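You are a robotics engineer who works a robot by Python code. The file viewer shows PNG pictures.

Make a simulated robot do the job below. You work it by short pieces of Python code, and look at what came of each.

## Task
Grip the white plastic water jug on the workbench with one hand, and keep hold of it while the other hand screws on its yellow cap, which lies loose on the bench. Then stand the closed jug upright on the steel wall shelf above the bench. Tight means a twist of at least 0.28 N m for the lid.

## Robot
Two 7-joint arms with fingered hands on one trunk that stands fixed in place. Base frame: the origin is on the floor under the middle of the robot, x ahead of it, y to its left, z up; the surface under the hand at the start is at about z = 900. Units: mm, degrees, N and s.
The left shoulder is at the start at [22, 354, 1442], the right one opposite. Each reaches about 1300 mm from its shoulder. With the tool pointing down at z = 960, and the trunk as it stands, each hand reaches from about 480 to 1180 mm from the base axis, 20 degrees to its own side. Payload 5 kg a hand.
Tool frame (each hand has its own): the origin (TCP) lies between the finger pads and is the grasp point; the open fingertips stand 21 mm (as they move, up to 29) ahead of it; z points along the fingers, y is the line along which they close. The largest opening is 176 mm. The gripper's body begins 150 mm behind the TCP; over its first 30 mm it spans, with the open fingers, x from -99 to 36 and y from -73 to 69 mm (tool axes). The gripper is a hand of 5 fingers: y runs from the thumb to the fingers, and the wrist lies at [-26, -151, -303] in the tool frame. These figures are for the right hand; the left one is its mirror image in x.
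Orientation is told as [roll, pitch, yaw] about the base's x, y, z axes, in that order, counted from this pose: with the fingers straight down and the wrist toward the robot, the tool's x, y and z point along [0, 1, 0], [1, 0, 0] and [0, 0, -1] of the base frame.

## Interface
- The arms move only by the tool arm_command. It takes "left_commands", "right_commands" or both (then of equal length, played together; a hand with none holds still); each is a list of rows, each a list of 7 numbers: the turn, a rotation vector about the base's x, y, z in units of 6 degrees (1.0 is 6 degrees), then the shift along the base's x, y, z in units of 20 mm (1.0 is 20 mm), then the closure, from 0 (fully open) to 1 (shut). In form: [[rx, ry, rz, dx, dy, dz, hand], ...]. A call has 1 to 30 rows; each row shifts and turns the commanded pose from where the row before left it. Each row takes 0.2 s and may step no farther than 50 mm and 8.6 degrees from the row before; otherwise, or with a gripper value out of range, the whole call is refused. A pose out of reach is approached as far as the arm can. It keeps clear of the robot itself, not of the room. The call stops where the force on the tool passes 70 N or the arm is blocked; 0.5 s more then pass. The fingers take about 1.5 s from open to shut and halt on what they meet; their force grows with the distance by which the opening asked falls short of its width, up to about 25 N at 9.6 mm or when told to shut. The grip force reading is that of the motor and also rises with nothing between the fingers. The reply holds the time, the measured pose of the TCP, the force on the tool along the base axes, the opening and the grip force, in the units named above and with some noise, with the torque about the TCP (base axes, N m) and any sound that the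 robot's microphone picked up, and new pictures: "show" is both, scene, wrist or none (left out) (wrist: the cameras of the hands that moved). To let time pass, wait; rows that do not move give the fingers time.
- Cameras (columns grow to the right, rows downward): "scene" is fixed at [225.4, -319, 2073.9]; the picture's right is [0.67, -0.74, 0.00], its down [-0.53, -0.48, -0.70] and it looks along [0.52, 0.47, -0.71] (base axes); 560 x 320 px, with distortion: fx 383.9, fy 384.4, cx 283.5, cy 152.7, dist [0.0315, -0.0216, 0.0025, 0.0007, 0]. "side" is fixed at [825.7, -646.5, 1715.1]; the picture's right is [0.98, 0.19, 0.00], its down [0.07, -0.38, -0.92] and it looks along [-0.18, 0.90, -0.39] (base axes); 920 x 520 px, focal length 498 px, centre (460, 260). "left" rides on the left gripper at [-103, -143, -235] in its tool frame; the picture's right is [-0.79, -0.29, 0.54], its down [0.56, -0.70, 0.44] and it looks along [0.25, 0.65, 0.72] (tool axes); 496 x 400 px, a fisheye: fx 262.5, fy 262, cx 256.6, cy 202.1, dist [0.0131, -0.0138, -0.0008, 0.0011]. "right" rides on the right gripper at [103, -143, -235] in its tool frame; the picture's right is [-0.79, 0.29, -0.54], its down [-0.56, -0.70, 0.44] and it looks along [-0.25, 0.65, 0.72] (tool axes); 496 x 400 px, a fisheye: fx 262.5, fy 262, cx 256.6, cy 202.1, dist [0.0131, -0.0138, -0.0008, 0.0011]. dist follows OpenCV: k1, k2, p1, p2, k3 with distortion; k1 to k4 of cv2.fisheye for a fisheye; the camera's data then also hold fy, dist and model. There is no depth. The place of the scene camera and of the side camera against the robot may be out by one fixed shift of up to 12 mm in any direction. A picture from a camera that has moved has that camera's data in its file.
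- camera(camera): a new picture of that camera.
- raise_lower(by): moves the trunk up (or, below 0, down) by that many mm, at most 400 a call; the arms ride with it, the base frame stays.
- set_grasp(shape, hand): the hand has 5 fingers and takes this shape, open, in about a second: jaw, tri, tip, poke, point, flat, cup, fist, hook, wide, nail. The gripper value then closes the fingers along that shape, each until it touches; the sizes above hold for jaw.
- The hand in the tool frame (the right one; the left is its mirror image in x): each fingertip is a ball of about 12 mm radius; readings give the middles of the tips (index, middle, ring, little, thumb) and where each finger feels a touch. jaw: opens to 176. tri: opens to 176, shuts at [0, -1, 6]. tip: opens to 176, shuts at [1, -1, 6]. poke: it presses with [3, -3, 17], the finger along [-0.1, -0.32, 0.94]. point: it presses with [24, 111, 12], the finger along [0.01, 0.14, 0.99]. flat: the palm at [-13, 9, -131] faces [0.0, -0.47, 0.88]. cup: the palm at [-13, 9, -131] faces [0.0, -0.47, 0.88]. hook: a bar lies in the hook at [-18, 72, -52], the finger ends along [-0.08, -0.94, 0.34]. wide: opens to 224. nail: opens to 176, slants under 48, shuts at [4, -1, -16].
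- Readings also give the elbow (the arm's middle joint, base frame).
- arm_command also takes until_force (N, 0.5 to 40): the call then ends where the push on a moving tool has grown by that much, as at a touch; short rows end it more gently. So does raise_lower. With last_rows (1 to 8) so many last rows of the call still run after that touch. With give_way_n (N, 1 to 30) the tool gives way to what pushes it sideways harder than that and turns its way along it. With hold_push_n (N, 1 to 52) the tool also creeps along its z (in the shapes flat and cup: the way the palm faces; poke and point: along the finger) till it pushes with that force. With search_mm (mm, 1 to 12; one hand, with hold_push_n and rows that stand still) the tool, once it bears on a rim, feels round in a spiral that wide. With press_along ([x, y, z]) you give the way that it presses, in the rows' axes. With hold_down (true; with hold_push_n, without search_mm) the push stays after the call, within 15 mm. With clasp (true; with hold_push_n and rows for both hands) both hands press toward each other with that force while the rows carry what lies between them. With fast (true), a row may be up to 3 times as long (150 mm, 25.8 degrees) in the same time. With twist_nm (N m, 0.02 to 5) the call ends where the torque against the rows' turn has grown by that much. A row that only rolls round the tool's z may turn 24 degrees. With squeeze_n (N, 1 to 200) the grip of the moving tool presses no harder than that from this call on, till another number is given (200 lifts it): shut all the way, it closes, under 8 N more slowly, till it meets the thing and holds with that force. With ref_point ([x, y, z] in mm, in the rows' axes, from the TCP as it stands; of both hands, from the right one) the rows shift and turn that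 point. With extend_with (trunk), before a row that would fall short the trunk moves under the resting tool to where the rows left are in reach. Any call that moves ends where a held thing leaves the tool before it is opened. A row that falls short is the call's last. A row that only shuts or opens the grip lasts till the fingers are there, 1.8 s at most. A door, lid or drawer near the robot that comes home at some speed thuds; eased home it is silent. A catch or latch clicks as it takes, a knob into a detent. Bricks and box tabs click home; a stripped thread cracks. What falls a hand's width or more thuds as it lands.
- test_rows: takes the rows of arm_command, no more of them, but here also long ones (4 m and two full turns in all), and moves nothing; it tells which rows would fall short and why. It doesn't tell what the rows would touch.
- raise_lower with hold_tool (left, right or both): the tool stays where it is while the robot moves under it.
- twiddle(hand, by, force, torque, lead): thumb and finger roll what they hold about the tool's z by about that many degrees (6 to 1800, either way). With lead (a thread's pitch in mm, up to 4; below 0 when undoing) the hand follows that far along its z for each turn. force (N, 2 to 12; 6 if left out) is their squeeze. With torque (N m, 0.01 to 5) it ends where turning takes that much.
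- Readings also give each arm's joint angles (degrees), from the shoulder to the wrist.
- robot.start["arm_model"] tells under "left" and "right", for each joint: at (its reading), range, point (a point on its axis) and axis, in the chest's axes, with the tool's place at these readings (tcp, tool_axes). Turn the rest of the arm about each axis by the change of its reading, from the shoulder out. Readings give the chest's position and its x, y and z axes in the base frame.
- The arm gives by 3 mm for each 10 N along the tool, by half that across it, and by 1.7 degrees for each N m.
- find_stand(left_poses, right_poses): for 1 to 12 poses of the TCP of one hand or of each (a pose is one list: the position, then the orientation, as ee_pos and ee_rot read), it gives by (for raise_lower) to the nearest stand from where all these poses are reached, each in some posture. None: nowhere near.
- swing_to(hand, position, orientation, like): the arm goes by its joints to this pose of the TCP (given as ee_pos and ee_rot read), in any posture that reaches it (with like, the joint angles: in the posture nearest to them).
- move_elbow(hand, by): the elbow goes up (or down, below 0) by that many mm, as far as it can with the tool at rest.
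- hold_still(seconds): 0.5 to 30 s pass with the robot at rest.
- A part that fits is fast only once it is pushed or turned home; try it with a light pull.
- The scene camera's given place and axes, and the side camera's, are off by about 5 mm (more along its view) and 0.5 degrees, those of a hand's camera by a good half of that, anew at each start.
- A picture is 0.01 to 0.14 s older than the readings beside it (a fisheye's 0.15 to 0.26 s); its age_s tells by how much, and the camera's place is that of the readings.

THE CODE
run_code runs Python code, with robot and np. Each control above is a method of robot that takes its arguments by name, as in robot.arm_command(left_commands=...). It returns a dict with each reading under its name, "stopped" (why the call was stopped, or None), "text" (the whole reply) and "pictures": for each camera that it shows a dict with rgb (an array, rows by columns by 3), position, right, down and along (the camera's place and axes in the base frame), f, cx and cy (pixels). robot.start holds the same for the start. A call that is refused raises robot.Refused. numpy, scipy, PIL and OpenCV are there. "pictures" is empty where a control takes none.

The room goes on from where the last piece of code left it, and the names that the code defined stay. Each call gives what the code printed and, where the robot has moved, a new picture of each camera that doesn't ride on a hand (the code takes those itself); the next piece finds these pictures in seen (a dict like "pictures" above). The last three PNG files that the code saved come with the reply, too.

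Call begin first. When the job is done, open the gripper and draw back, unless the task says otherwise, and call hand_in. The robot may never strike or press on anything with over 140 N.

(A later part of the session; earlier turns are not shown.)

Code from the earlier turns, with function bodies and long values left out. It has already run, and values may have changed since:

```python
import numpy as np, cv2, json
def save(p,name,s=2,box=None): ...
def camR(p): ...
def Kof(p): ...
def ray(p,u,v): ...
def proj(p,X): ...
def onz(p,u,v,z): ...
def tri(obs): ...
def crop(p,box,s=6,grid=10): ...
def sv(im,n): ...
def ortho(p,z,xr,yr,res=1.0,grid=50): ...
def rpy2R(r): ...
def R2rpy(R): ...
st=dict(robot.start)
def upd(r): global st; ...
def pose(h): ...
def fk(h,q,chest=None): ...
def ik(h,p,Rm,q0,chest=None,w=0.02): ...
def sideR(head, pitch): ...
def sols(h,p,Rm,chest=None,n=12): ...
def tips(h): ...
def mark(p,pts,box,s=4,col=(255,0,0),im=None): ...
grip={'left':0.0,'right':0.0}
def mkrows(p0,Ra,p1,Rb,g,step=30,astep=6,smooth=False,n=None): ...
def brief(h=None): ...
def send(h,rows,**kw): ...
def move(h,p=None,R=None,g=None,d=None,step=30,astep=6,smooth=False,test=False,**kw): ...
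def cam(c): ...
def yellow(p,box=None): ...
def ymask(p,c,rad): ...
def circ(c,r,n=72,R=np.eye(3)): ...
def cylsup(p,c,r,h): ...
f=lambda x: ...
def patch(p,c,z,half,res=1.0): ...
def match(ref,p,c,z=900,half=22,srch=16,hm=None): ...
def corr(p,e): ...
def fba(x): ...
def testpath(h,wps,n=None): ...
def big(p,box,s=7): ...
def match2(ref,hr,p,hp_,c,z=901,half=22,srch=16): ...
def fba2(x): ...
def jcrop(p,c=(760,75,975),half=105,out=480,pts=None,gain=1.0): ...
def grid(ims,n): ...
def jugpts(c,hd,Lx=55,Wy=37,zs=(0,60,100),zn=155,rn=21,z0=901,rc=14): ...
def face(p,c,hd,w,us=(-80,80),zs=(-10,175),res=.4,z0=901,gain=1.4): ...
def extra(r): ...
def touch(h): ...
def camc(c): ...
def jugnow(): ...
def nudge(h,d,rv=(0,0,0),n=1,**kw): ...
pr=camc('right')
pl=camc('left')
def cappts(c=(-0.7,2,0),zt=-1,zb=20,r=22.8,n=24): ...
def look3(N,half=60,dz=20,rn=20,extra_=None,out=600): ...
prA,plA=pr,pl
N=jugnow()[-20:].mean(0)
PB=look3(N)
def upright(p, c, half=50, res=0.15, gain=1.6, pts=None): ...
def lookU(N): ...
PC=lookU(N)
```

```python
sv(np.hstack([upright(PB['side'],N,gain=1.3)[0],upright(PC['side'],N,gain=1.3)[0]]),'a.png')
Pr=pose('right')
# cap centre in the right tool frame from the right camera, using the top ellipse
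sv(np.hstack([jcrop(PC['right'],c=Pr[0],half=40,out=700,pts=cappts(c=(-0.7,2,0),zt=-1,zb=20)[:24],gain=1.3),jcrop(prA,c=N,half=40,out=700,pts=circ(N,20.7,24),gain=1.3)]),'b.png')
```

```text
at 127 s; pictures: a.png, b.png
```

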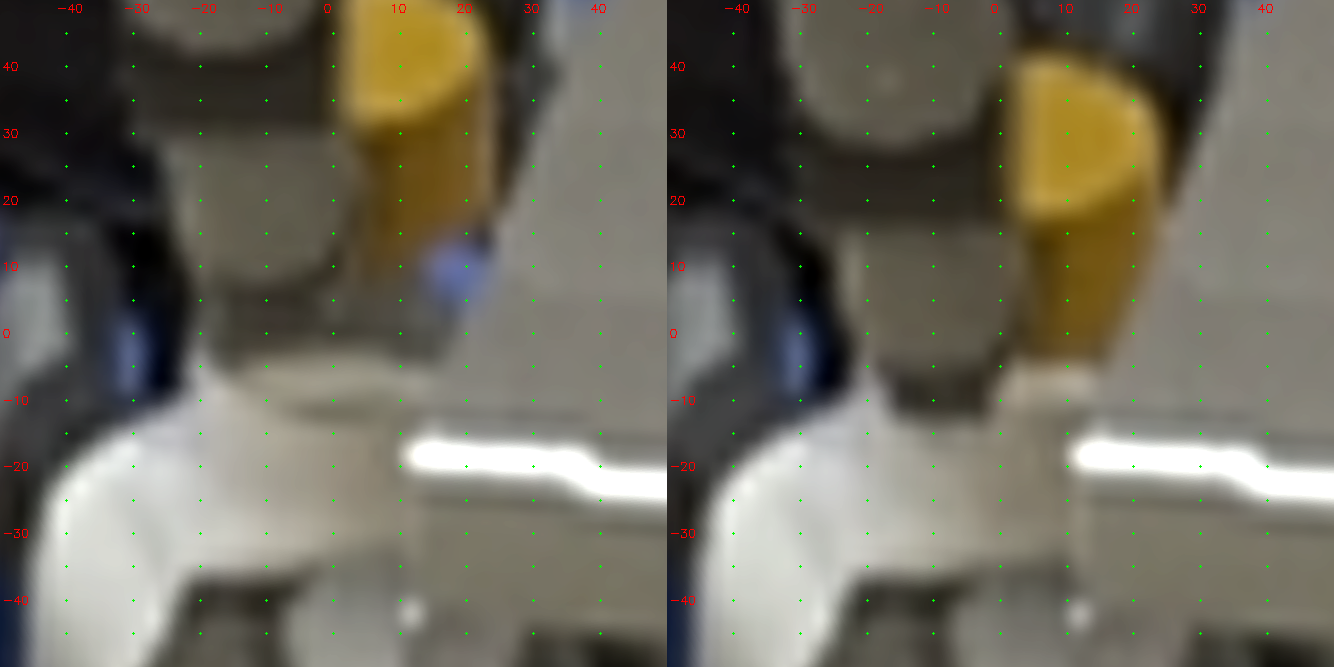

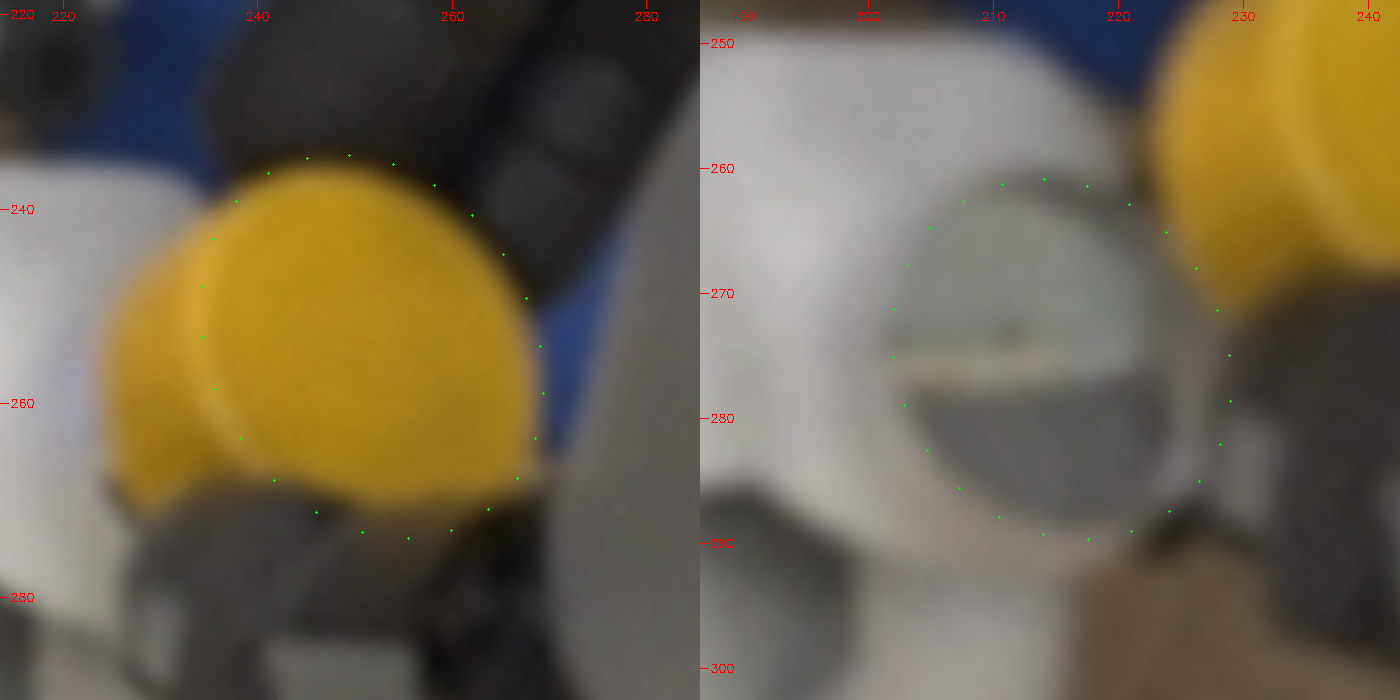

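```python
nudge('right',(-0.2,-0.4,-2),rv=(0,0.3,0))
nudge('right',(0,0,-24),n=24,until_force=4)
upd(robot.hold_still(seconds=1)); brief(); print(st['right_mean force'],st['left_mean force'],touch('right'))
PC=lookU(N)
```

```text
> stopped in row 12 (right hand): the force on the tool changed by as much as was asked; the commanded pose now lies on the row's line, as far along as the tool got
STOPPED stopped in row 12 (right hand): the force on the tool changed by as much as was asked; the commanded pose now lies on the row's line, as far along as the tool got
left [546.4, 421.7, 971.3] [-62.0, 0.2, 31.7] F [-0.3, -1.0, -7.3] T [0.01, 0.11, 0.03] w 68.2 gf 24.0 q [-43.7, 56.5, 6.9, 128.9, -8.1, -13.2, 127.9] el [-141.5, 771.7, 1229.6]
right [554.1, 411.8, 1073.2] [0.6, -0.7, 90.3] F [-1.3, 1.5, 1.9] T [0.19, -0.01, -0.01] w 37.3 gf 13.8 q [83.2, -13.8, -89.7, 71.9, 86.0, -52.2, -5.7] el [494.3, -201.0, 1389.3]
[-1.34, 1.42, 2.47] [-0.21, -1.55, -6.18] ['right_touch: [[11.1, 18.0, 6.1], [-11.0, 19.3, 6.2], -, -, [0.0, -24.8, 4.9]]']
[array([-0.34, -0.94,  0.  ]), array([ 0.97,  0.25, -0.  ])]
at 132 s; pictures: scene, side, a.png
```

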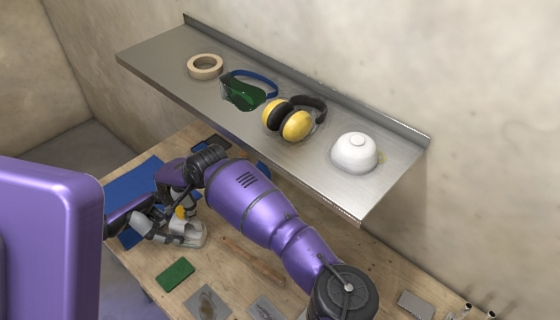

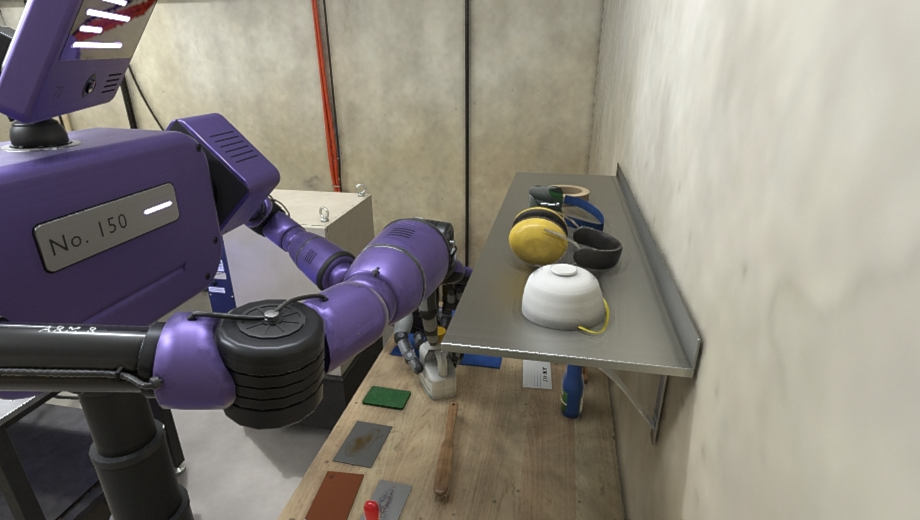

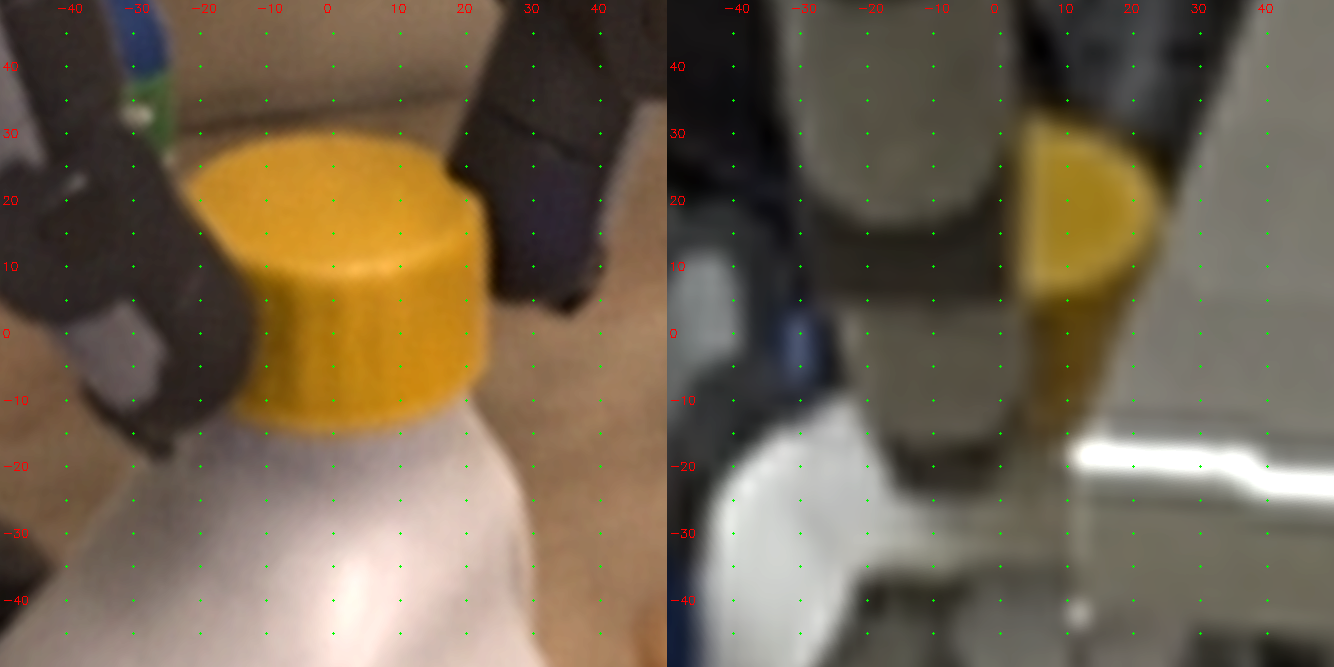

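```python
def avg(n=5):
    A=[]
    for i in range(n):
        upd(robot.hold_still(seconds=0.5)); A.append(np.r_[st['right_mean force'],st['right_torque'],st['right_ee_pos'],st['left_mean force'],st['left_torque'],st['left_ee_pos']])
    A=np.mean(A,0); print('R F',A[:3],'T',A[3:6].round(3).tolist(),'p',A[6:9],'| L F',A[9:12],'T',A[12:15].round(3).tolist(),'p',A[15:18]); return A
avg(); print(st['chest position'])
pl=camc('left'); box=(230,140,390,280)
sv(np.hstack([np.clip(crop(p,box,4,20)*1.7,0,255).astype(np.uint8) for p in(plA,PB['left'],pl)]),'a.png')
save(pl,'b.png',2); save(camc('right'),'c.png',2)
```

```text
R F [-1.17  1.55  2.46] T [0.168, -0.008, -0.03] p [ 554.1  411.8 1073.2] | L F [-0.21 -1.63 -6.66] T [-0.002, 0.094, 0.006] p [546.4 421.7 971.3]
[22.8, -0.2, 1447.3]
at 134 s; pictures: scene, side, a.png, b.png, c.png
```

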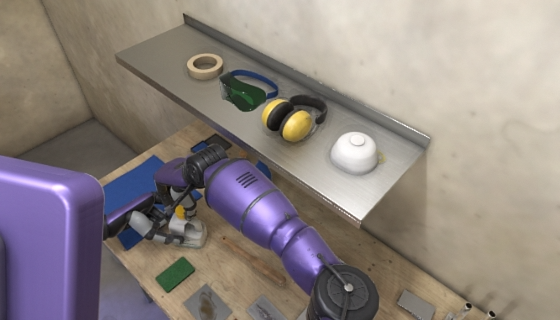

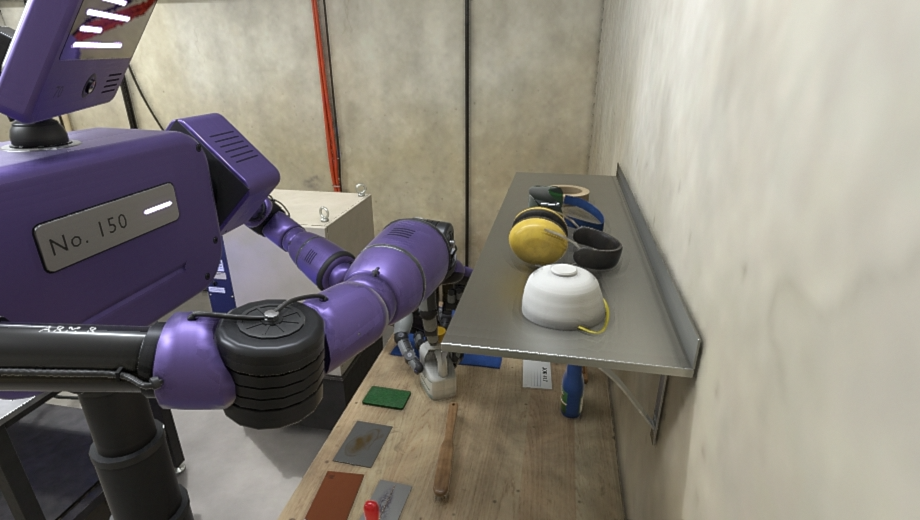

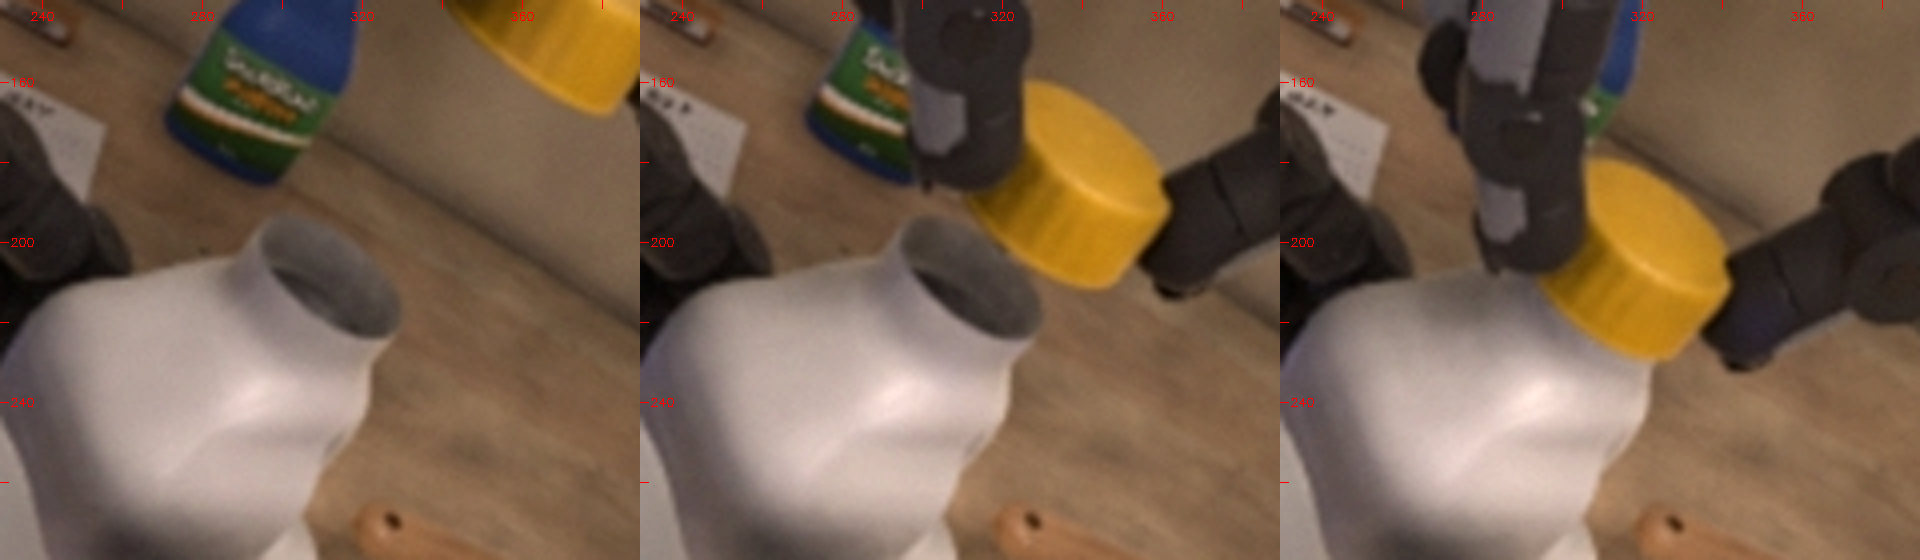

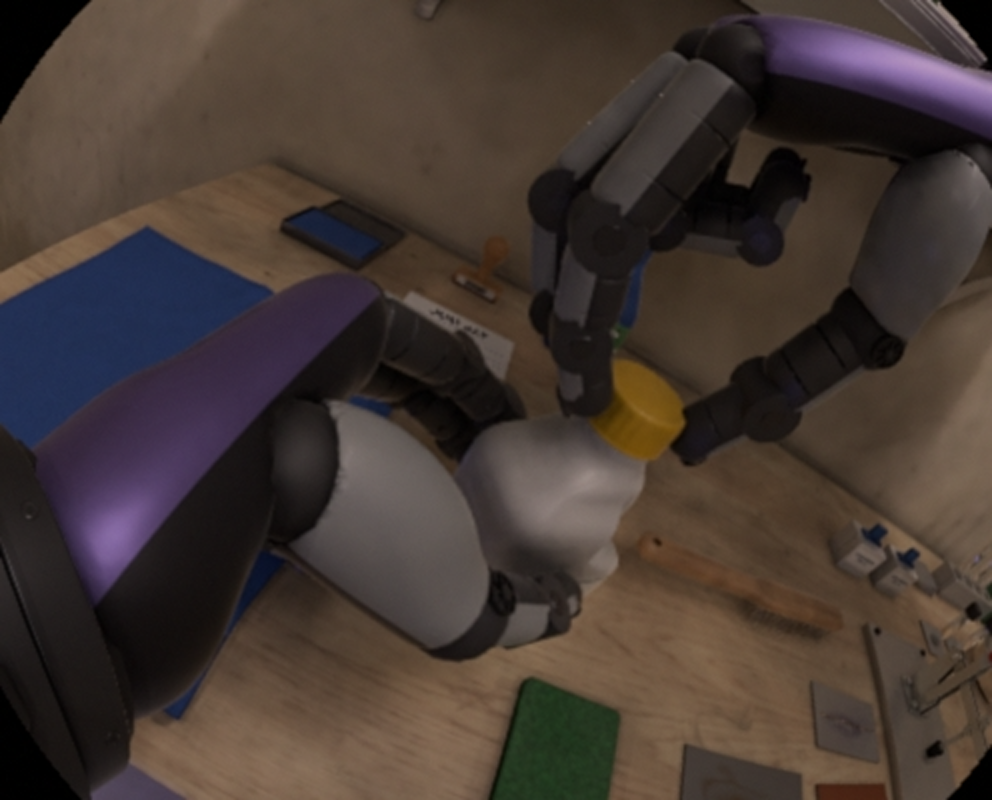

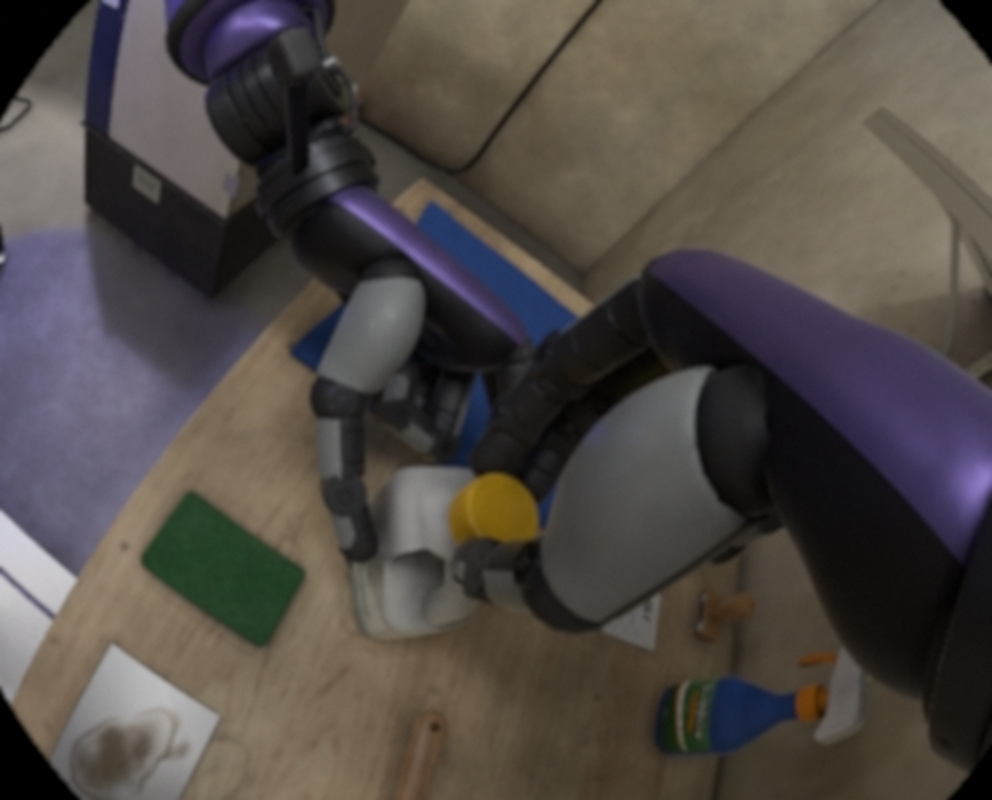

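```python
nudge('right',(-0.3,0.3,0),rv=(0.3,0.3,0),squeeze_n=20)
avg(2)
r=nudge('right',(0,0,0),n=4,hold_push_n=5); avg(2)
r=nudge('right',(0,0,0),rv=(0,0,-30),n=8,hold_push_n=5,twist_nm=0.3); brief('right'); avg(2)
print(touch('right'))
PC=lookU(N)
```

```text
R F [-0.61 -0.4   2.  ] T [0.155, 0.015, -0.025] p [ 554.3  412.3 1073.7] | L F [ 0.52 -0.3  -6.42] T [-0.04, 0.11, 0.05] p [546.6 422.  971.4]
R F [-0.8  -1.42  5.09] T [0.15, -0.015, -0.04] p [ 554.2  412.5 1073.5] | L F [ 0.79 -0.14 -6.63] T [-0.045, 0.1, 0.035] p [546.5 422.  971.4]
right [555.3, 412.6, 1072.7] [1.0, -0.6, 60.3] F [-0.3, -0.1, 4.3] T [0.17, -0.14, 0.04] w 35.5 gf 19.8 q [86.8, -14.0, -94.5, 81.7, 61.7, -56.0, 44.4] el [497.4, -198.0, 1414.4]
R F [-0.14  0.64  4.14] T [0.185, -0.12, 0.04] p [ 555.3   412.55 1072.7 ] | L F [ 0.15 -1.25 -5.99] T [-0.035, 0.015, -0.065] p [546.4  421.55 971.5 ]
['right_touch: [[10.2, 19.2, 6.4], [-10.9, 19.5, 6.5], -, -, [-0.9, -24.1, 3.9]]']
[array([-0.34, -0.94,  0.  ]), array([ 0.97,  0.25, -0.  ])]
at 141 s; pictures: scene, side, a.png
```

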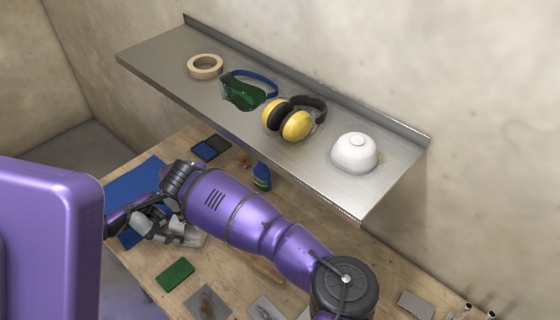

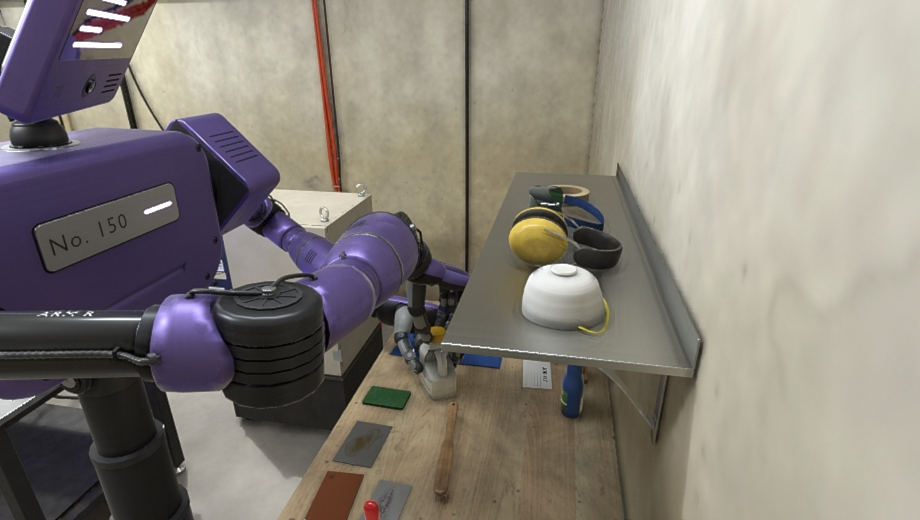

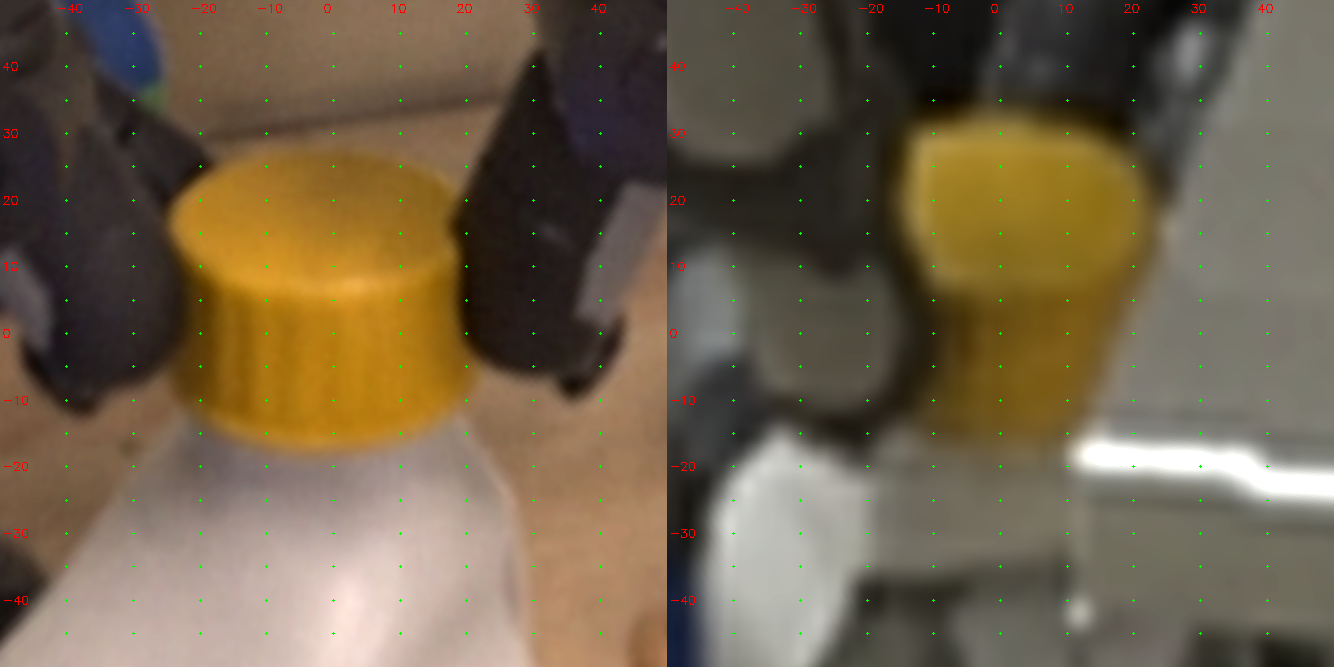

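```python
r=nudge('right',(0,0,0),rv=(0,0,-33),n=7,hold_push_n=5,twist_nm=0.3); brief('right'); avg(2)
turned=63
grip['right']=0.6
nudge('right',(0,0,0.8),n=1); nudge('right',(0,0,0),n=3); brief('right'); avg(2); print(touch('right'))
PC=lookU(N); save(PC['right'],'b.png',2)
```

```text
right [555.3, 412.7, 1072.0] [1.2, -0.8, 27.3] F [-0.3, 0.2, 6.3] T [0.03, -0.2, 0.05] w 37.4 gf 20.1 q [86.5, -20.7, -95.1, 81.4, 48.9, -76.8, 81.2] el [475.5, -141.5, 1415.5]
R F [0.2  0.85 4.96] T [0.08, -0.175, 0.035] p [ 555.2   412.65 1072.1 ] | L F [ 0.66 -0.6  -4.9 ] T [-0.035, 0.03, -0.045] p [545.7 421.5 971.5]
right [553.9, 411.4, 1071.1] [0.5, -0.3, 27.6] F [0.2, -0.6, 0.6] T [0.01, -0.01, 0.01] w 69.1 gf 0.0 q [84.8, -20.8, -94.2, 81.0, 47.8, -77.9, 79.7] el [471.8, -142.7, 1406.6]
R F [0.03 0.07 0.09] T [-0.005, -0.01, 0.0] p [ 553.8  411.4 1071.1] | L F [ 0.12 -0.59 -4.88] T [-0.03, 0.03, -0.025] p [546.4 421.8 972.2]
[]
[array([-0.34, -0.94,  0.  ]), array([ 0.97,  0.25, -0.  ])]
at 147 s; pictures: scene, side, a.png, b.png
```

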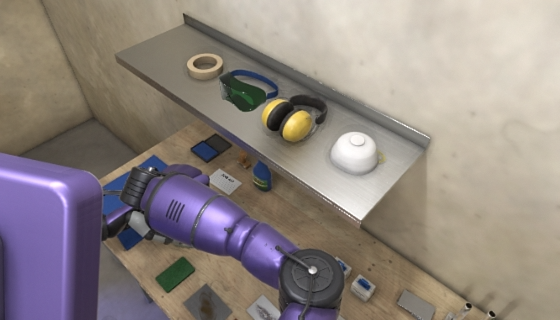

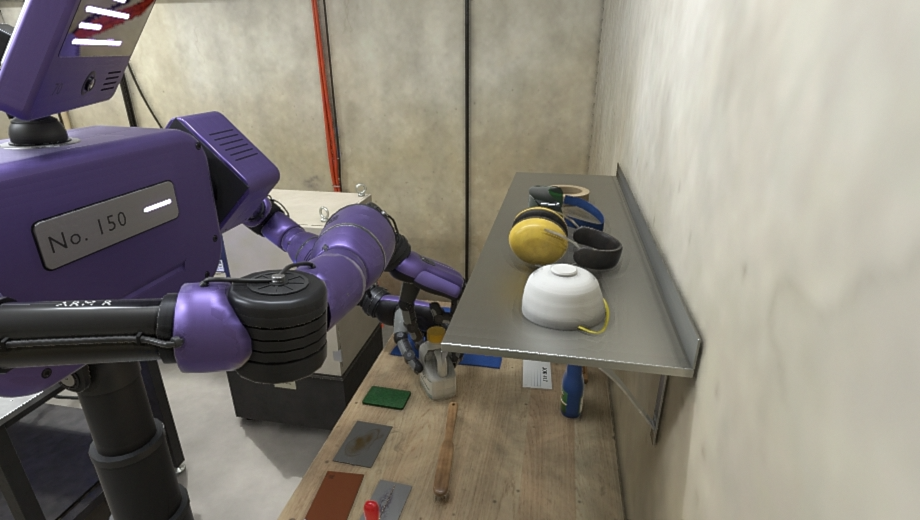

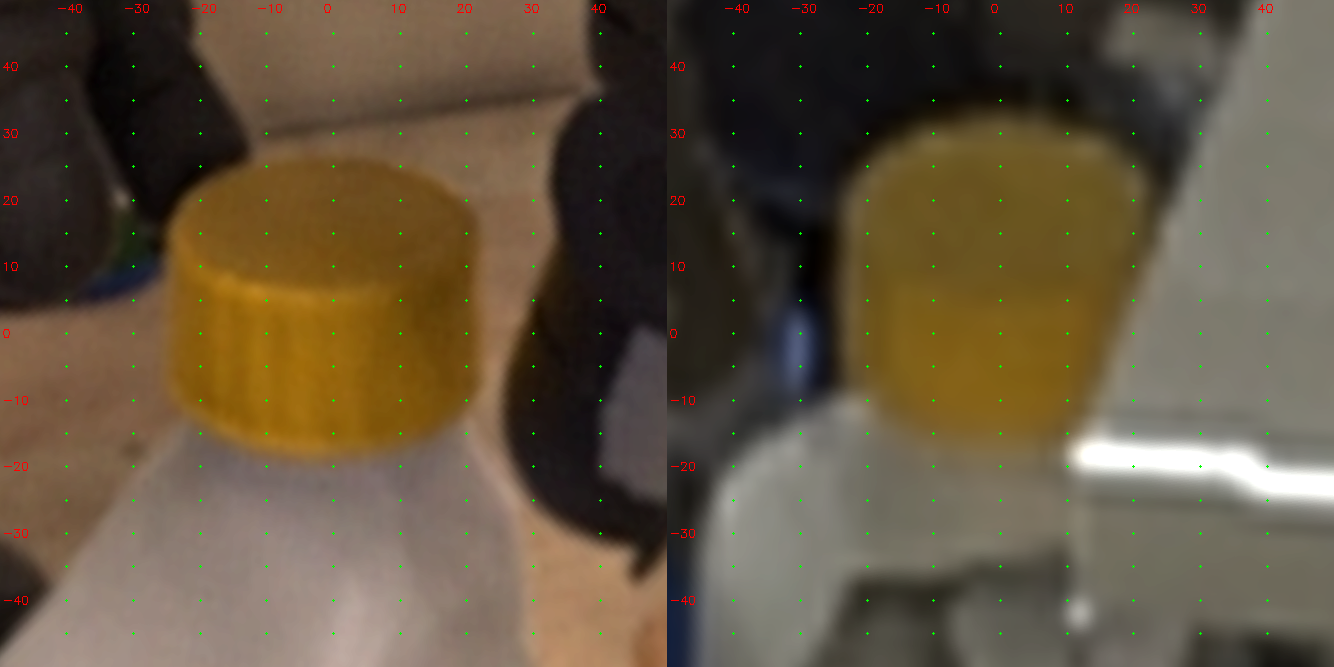

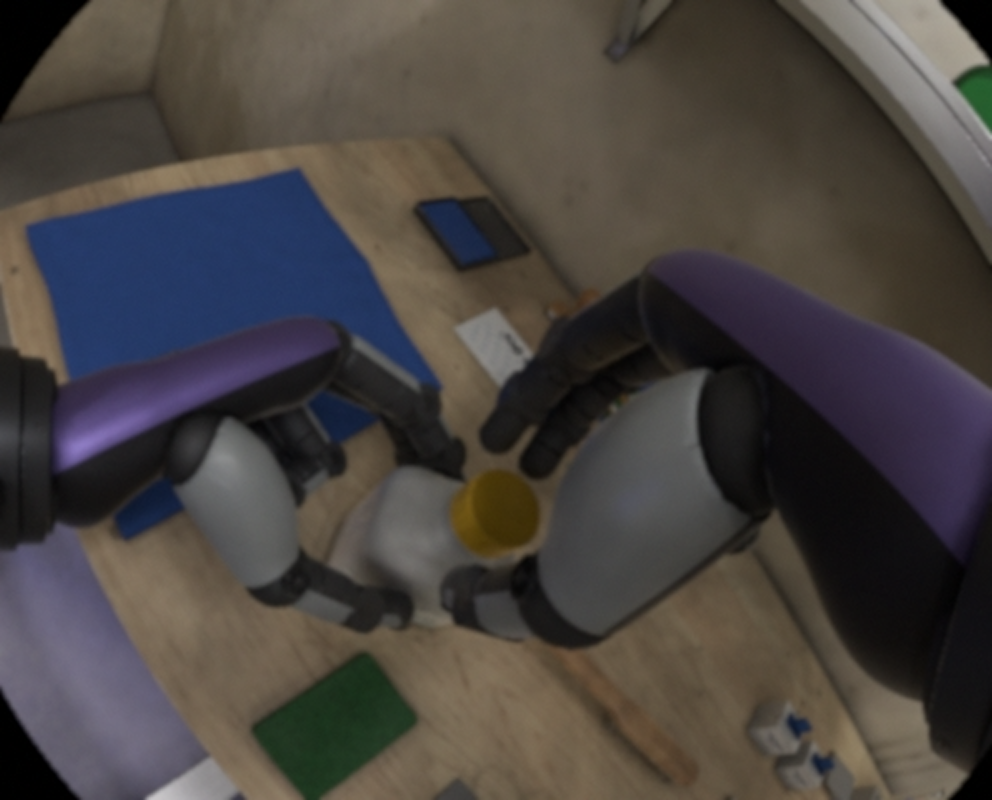

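```python
nudge('left',(0,0,-0.7))
Cc=np.array([554.6,412.6])
def regrip(z,yaw=94,sq=20):
    grip['right']=0.6
    Rm=rpy2R((0,0,yaw)); p=np.r_[Cc,z]-Rm@[0,0.8,0]
    p0,Ra=pose('right'); send('right',mkrows(p0,Ra,p,Rm,0.6,10,7))
    upd(robot.hold_still(seconds=0.5))
    p0,Ra=pose('right')
    send('right',mkrows(p0,Ra,p,Rm,0.6,n=1)+[[0]*6+[g] for g in(0.66,0.71)])
    grip['right']=1.0
    send('right',[[0]*6+[1.0]]*3,squeeze_n=sq)
    print('gripped',st['right_ee_pos'],st['right_ee_rot'],st['right_grip_width'],st['right_gripper_force'],touch('right')); return avg(2)
def stroke(deg,tw=0.3,push=4,n=None):
    global turned
    y0=st['right_ee_rot'][2]
    r=nudge('right',(0,0,0),rv=(0,0,-deg),n=n or int(deg/4.5)+1,hold_push_n=push,twist_nm=tw)
    turned+=y0-st['right_ee_rot'][2]; print('turned',round(turned),st['right_ee_rot'],st['right_grip_width'],touch('right')); A=avg(2)
    return r,A
def release():
    grip['right']=0.6; nudge('right',(0,0,0.6),n=1); nudge('right',(0,0,0),n=2)
regrip(1070); r,A=stroke(67)
if not r['stopped']:
    release(); regrip(1069.5); r,A=stroke(67)
PC=lookU(N)
```

```text
gripped [554.9, 411.1, 1070.6] [0.1, 0.2, 93.8] 37.9 13.6 ['right_touch: [[8.7, 21.0, 6.9], [-11.8, 20.4, 7.1], -, -, [-0.8, -25.4, 5.1]]']
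R F [-0.59 -1.   -0.09] T [-0.055, -0.01, -0.005] p [ 554.95  411.3  1070.6 ] | L F [ 0.34  0.65 -5.67] T [-0.025, 0.07, 0.0] p [548.2  421.85 972.  ]
turned 130 [0.2, -0.2, 26.8] 38.7 ['right_touch: [[9.3, 20.4, 7.3], [-11.9, 21.1, 6.0], -, -, [-1.8, -24.3, 5.4]]']
R F [0.24 0.86 4.86] T [0.015, -0.05, 0.03] p [ 556.   413.7 1067.8] | L F [-0.6   0.53 -5.79] T [0.04, -0.03, -0.03] p [547.8  421.8  972.05]
gripped [554.5, 414.8, 1069.6] [-0.1, -0.1, 94.1] 37.2 19.5 ['right_touch: [[11.2, 18.8, 6.6], [-10.6, 20.3, 6.0], -, -, [-1.0, -24.2, 5.1]]']
R F [ 0.56 -1.13 -0.09] T [0.01, -0.005, 0.025] p [ 554.5  414.8 1069.6] | L F [-0.31  0.97 -5.  ] T [0.045, -0.03, -0.01] p [548.05 422.   972.  ]
turned 197 [0.4, -0.2, 26.9] 37.2 ['right_touch: [[11.0, 19.7, 7.3], [-11.8, 20.3, 6.9], -, -, [-2.0, -23.5, 4.4]]']
R F [0.71 0.48 3.93] T [0.035, -0.07, 0.04] p [ 555.1   414.05 1068.4 ] | L F [-1.11  0.12 -4.79] T [0.03, 0.01, -0.075] p [547.7 421.7 972.2]
[array([-0.34, -0.94,  0.  ]), array([ 0.97,  0.25, -0.  ])]
at 173 s; pictures: scene, side, a.png
```

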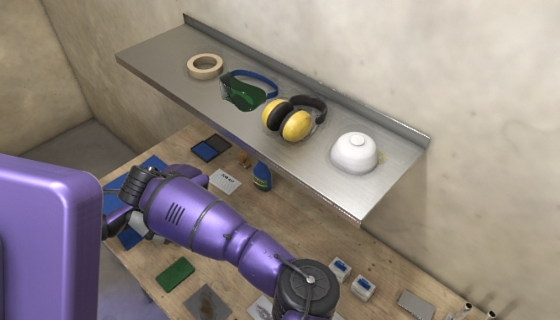

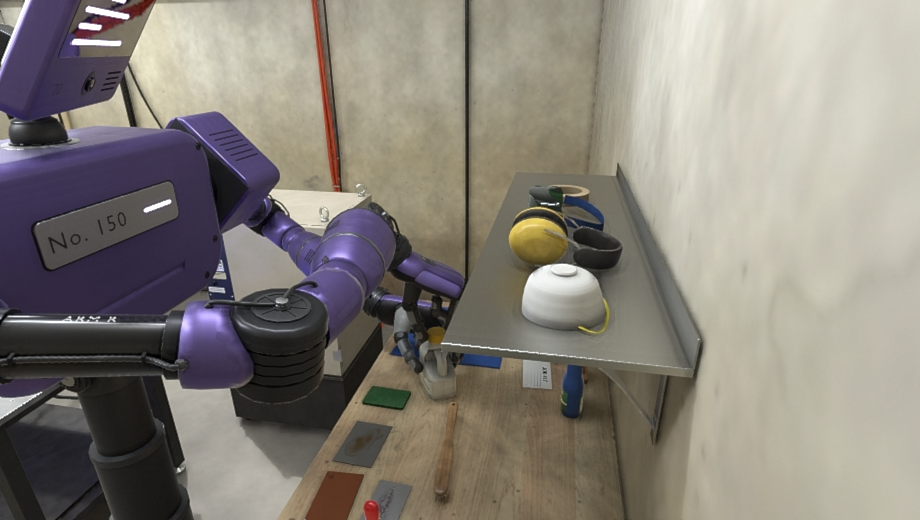

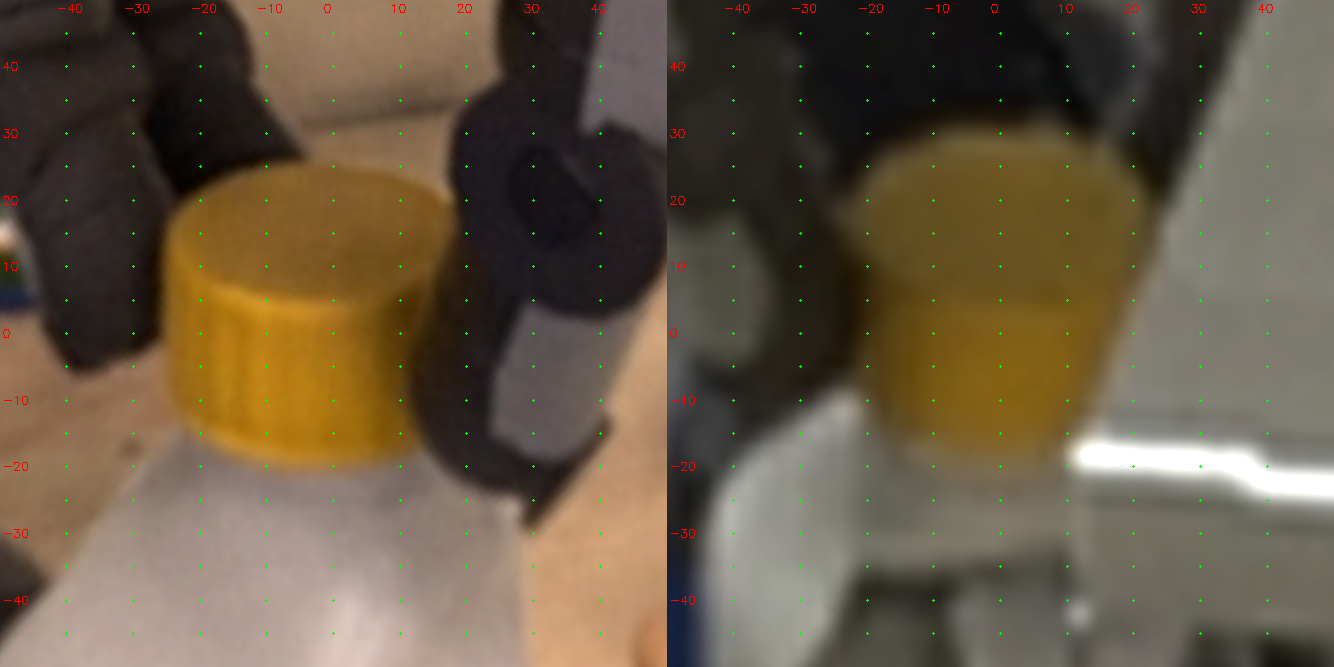

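```python
for i in range(3):
    release(); regrip(1068.5-0.7*i); r,A=stroke(67,tw=0.25)
    if r['stopped'] or A[5]>0.12: break
PC=lookU(N)
```

```text
gripped [555.2, 412.8, 1068.0] [-0.5, 0.0, 94.1] 37.3 20.1 ['right_touch: [[10.5, 20.3, 7.6], [-12.8, 18.8, 6.7], -, -, [1.2, -24.9, 5.1]]']
R F [ 0.28 -0.28 -0.05] T [0.035, -0.045, 0.06] p [ 555.25  412.6  1067.85] | L F [-0.08 -0.03 -4.06] T [0.025, -0.005, -0.025] p [548.  421.8 972.2]
  > stopped in row 15 (right hand): the torque grew by the amount asked; the commanded pose is now the measured one
STOPPED stopped in row 15 (right hand): the torque grew by the amount asked; the commanded pose is now the measured one
turned 264 [-0.2, 0.0, 27.8] 37.2 ['right_touch: [[9.5, 19.5, 6.2], [-12.4, 20.4, 7.2], -, -, [-0.9, -25.4, 5.5]]']
R F [-1.06  0.11  1.69] T [-0.02, -0.01, 0.315] p [ 555.1   413.95 1068.1 ] | L F [ 1.19  0.52 -6.86] T [0.005, 0.045, -0.28] p [546.5 424.2 971.6]
[array([-0.35, -0.94,  0.  ]), array([ 0.97,  0.25, -0.  ])]
at 188 s; pictures: scene, side, a.png
```

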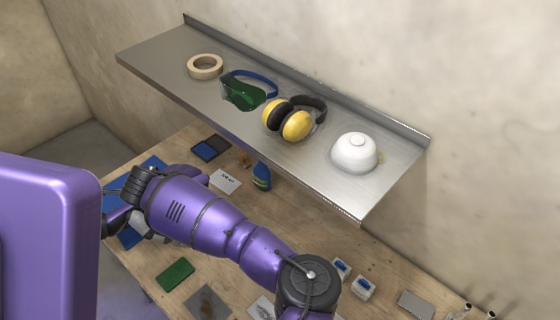

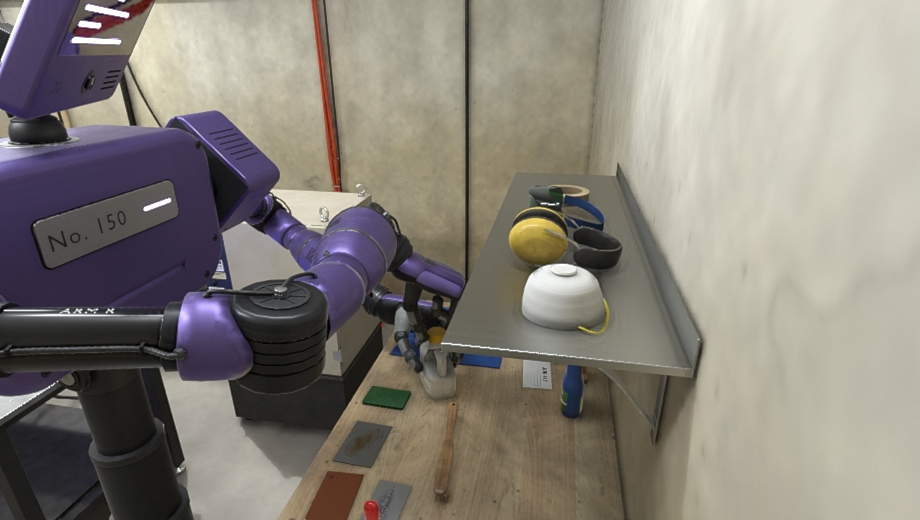

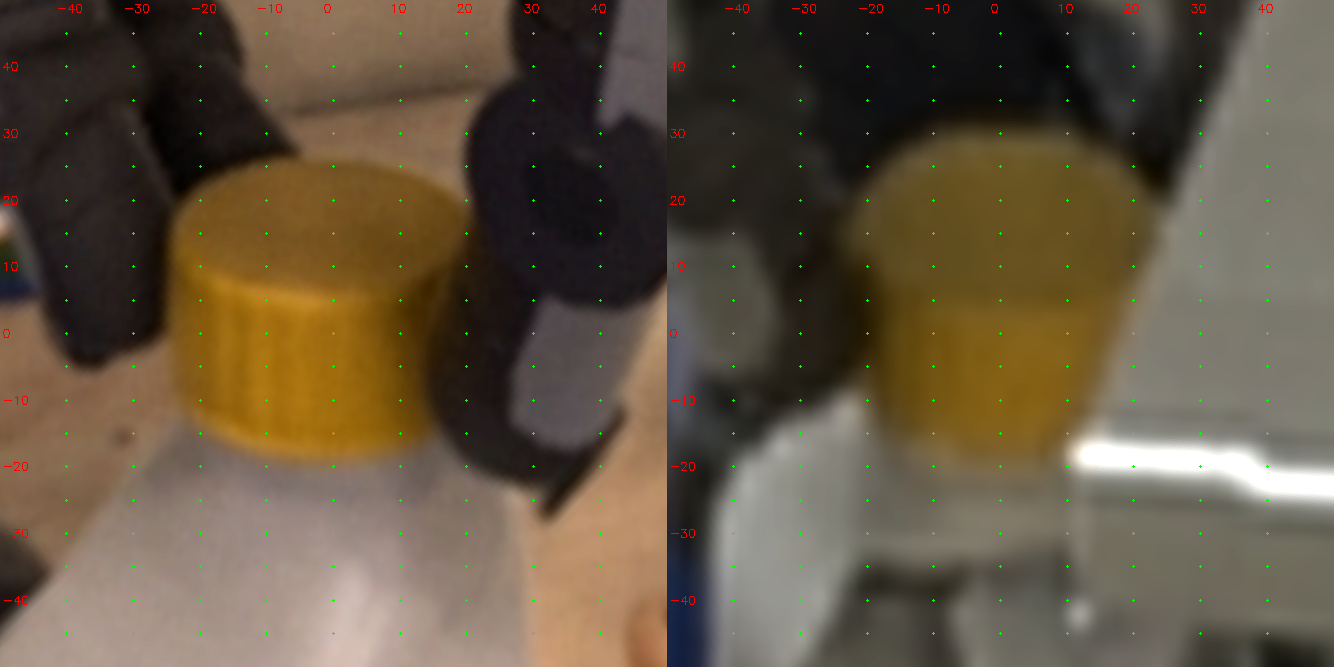

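```python
release(); regrip(1067.5,yaw=70,sq=25)
for i in range(14):
    nudge('right',(0,0,0),rv=(0,0,-2 if i<2 else -1.5)); print(st['right_ee_rot'],st['left_ee_rot'],end=' '); A=avg(3)
    if (A[5]-A[14])/2>0.43: break
print(touch('right'),touch('left'))
```

```text
gripped [554.8, 412.1, 1066.1] [0.1, -0.1, 69.8] 38.5 17.4 ['right_touch: [[10.4, 19.5, 7.1], [-10.5, 21.8, 6.1], -, -, [-1.4, -22.7, 5.5]]']
R F [-0.27 -0.19 -0.08] T [0.015, -0.015, -0.015] p [ 554.8  412.  1066.2] | L F [ 0.21 -0.18 -6.03] T [0.025, 0.03, 0.03] p [546.5 423.6 971.7]
[-0.2, 0.0, 68.2] [-61.9, 0.3, 31.2] R F [-1.25  0.19 -0.06] T [0.033, -0.027, 0.067] p [ 554.63  411.83 1065.97] | L F [ 1.15  0.02 -4.95] T [-0.013, 0.07, -0.06] p [546.53 423.5  971.83]
[0.0, -0.2, 66.6] [-62.0, 0.3, 31.0] R F [-1.71 -0.36  0.24] T [0.033, -0.007, 0.177] p [ 554.57  412.4  1066.  ] | L F [ 1.57  1.13 -5.14] T [-0.03, 0.06, -0.11] p [546.5 423.6 971.8]
[0.2, -0.3, 65.0] [-62.0, 0.5, 30.8] R F [-1.95 -0.83 -0.2 ] T [0.007, -0.02, 0.29] p [ 555.3   412.9  1066.27] | L F [ 1.95  1.78 -5.06] T [-0.043, 0.097, -0.23] p [546.5 423.6 971.9]
[0.2, 0.0, 63.7] [-62.0, 0.4, 30.7] R F [-1.56 -0.65  0.14] T [0.03, 0.007, 0.343] p [ 553.23  413.87 1064.7 ] | L F [ 1.2   1.02 -5.65] T [-0.053, 0.09, -0.313] p [547.3 422.8 973. ]
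[0.1, -0.1, 62.3] [-62.0, 0.4, 30.7] R F [-1.56 -0.65  0.18] T [-0.02, 0.01, 0.387] p [ 554.8  413.1 1067. ] | L F [ 1.55  1.05 -5.23] T [-0.013, 0.017, -0.313] p [547.4  422.83 973.  ]
[0.1, 0.0, 61.1] [-62.0, 0.2, 30.7] R F [-0.8  -0.51  0.3 ] T [-0.03, 0.02, 0.42] p [ 554.3  413.3 1066.8] | L F [ 0.99  0.94 -5.88] T [-0.003, 0.0, -0.357] p [547.27 422.9  972.9 ]
[0.0, 0.0, 59.5] [-62.0, 0.3, 30.7] R F [-1.   -0.49  0.24] T [0.01, 0.027, 0.367] p [ 554.6  413.2 1066.9] | L F [ 1.    0.9  -5.98] T [0.01, 0.017, -0.327] p [547.3 422.8 973. ]
[0.2, 0.0, 58.1] [-62.0, 0.3, 30.7] R F [-0.76 -0.4  -0.09] T [0.023, 0.003, 0.433] p [ 553.2  413.1 1066.2] | L F [ 0.67  0.54 -5.42] T [0.0, 0.043, -0.4] p [547.2  422.63 973.  ]
[0.3, 0.0, 56.3] [-62.0, 0.3, 30.5] R F [-0.97 -0.79  0.03] T [0.013, -0.017, 0.467] p [ 553.23  413.93 1065.77] | L F [ 1.02  1.14 -5.59] T [0.017, 0.05, -0.433] p [547.2  422.73 973.  ]
['right_touch: [[10.0, 20.4, 5.8], [-11.0, 22.4, 5.4], -, -, [-0.2, -22.7, 5.1]]'] ['left_touch: [[-13.5, 38.8, 6.8], [15.2, 37.5, 5.6], -, -, [0.5, -36.1, 4.8]]']
at 216 s; pictures: scene, side
```

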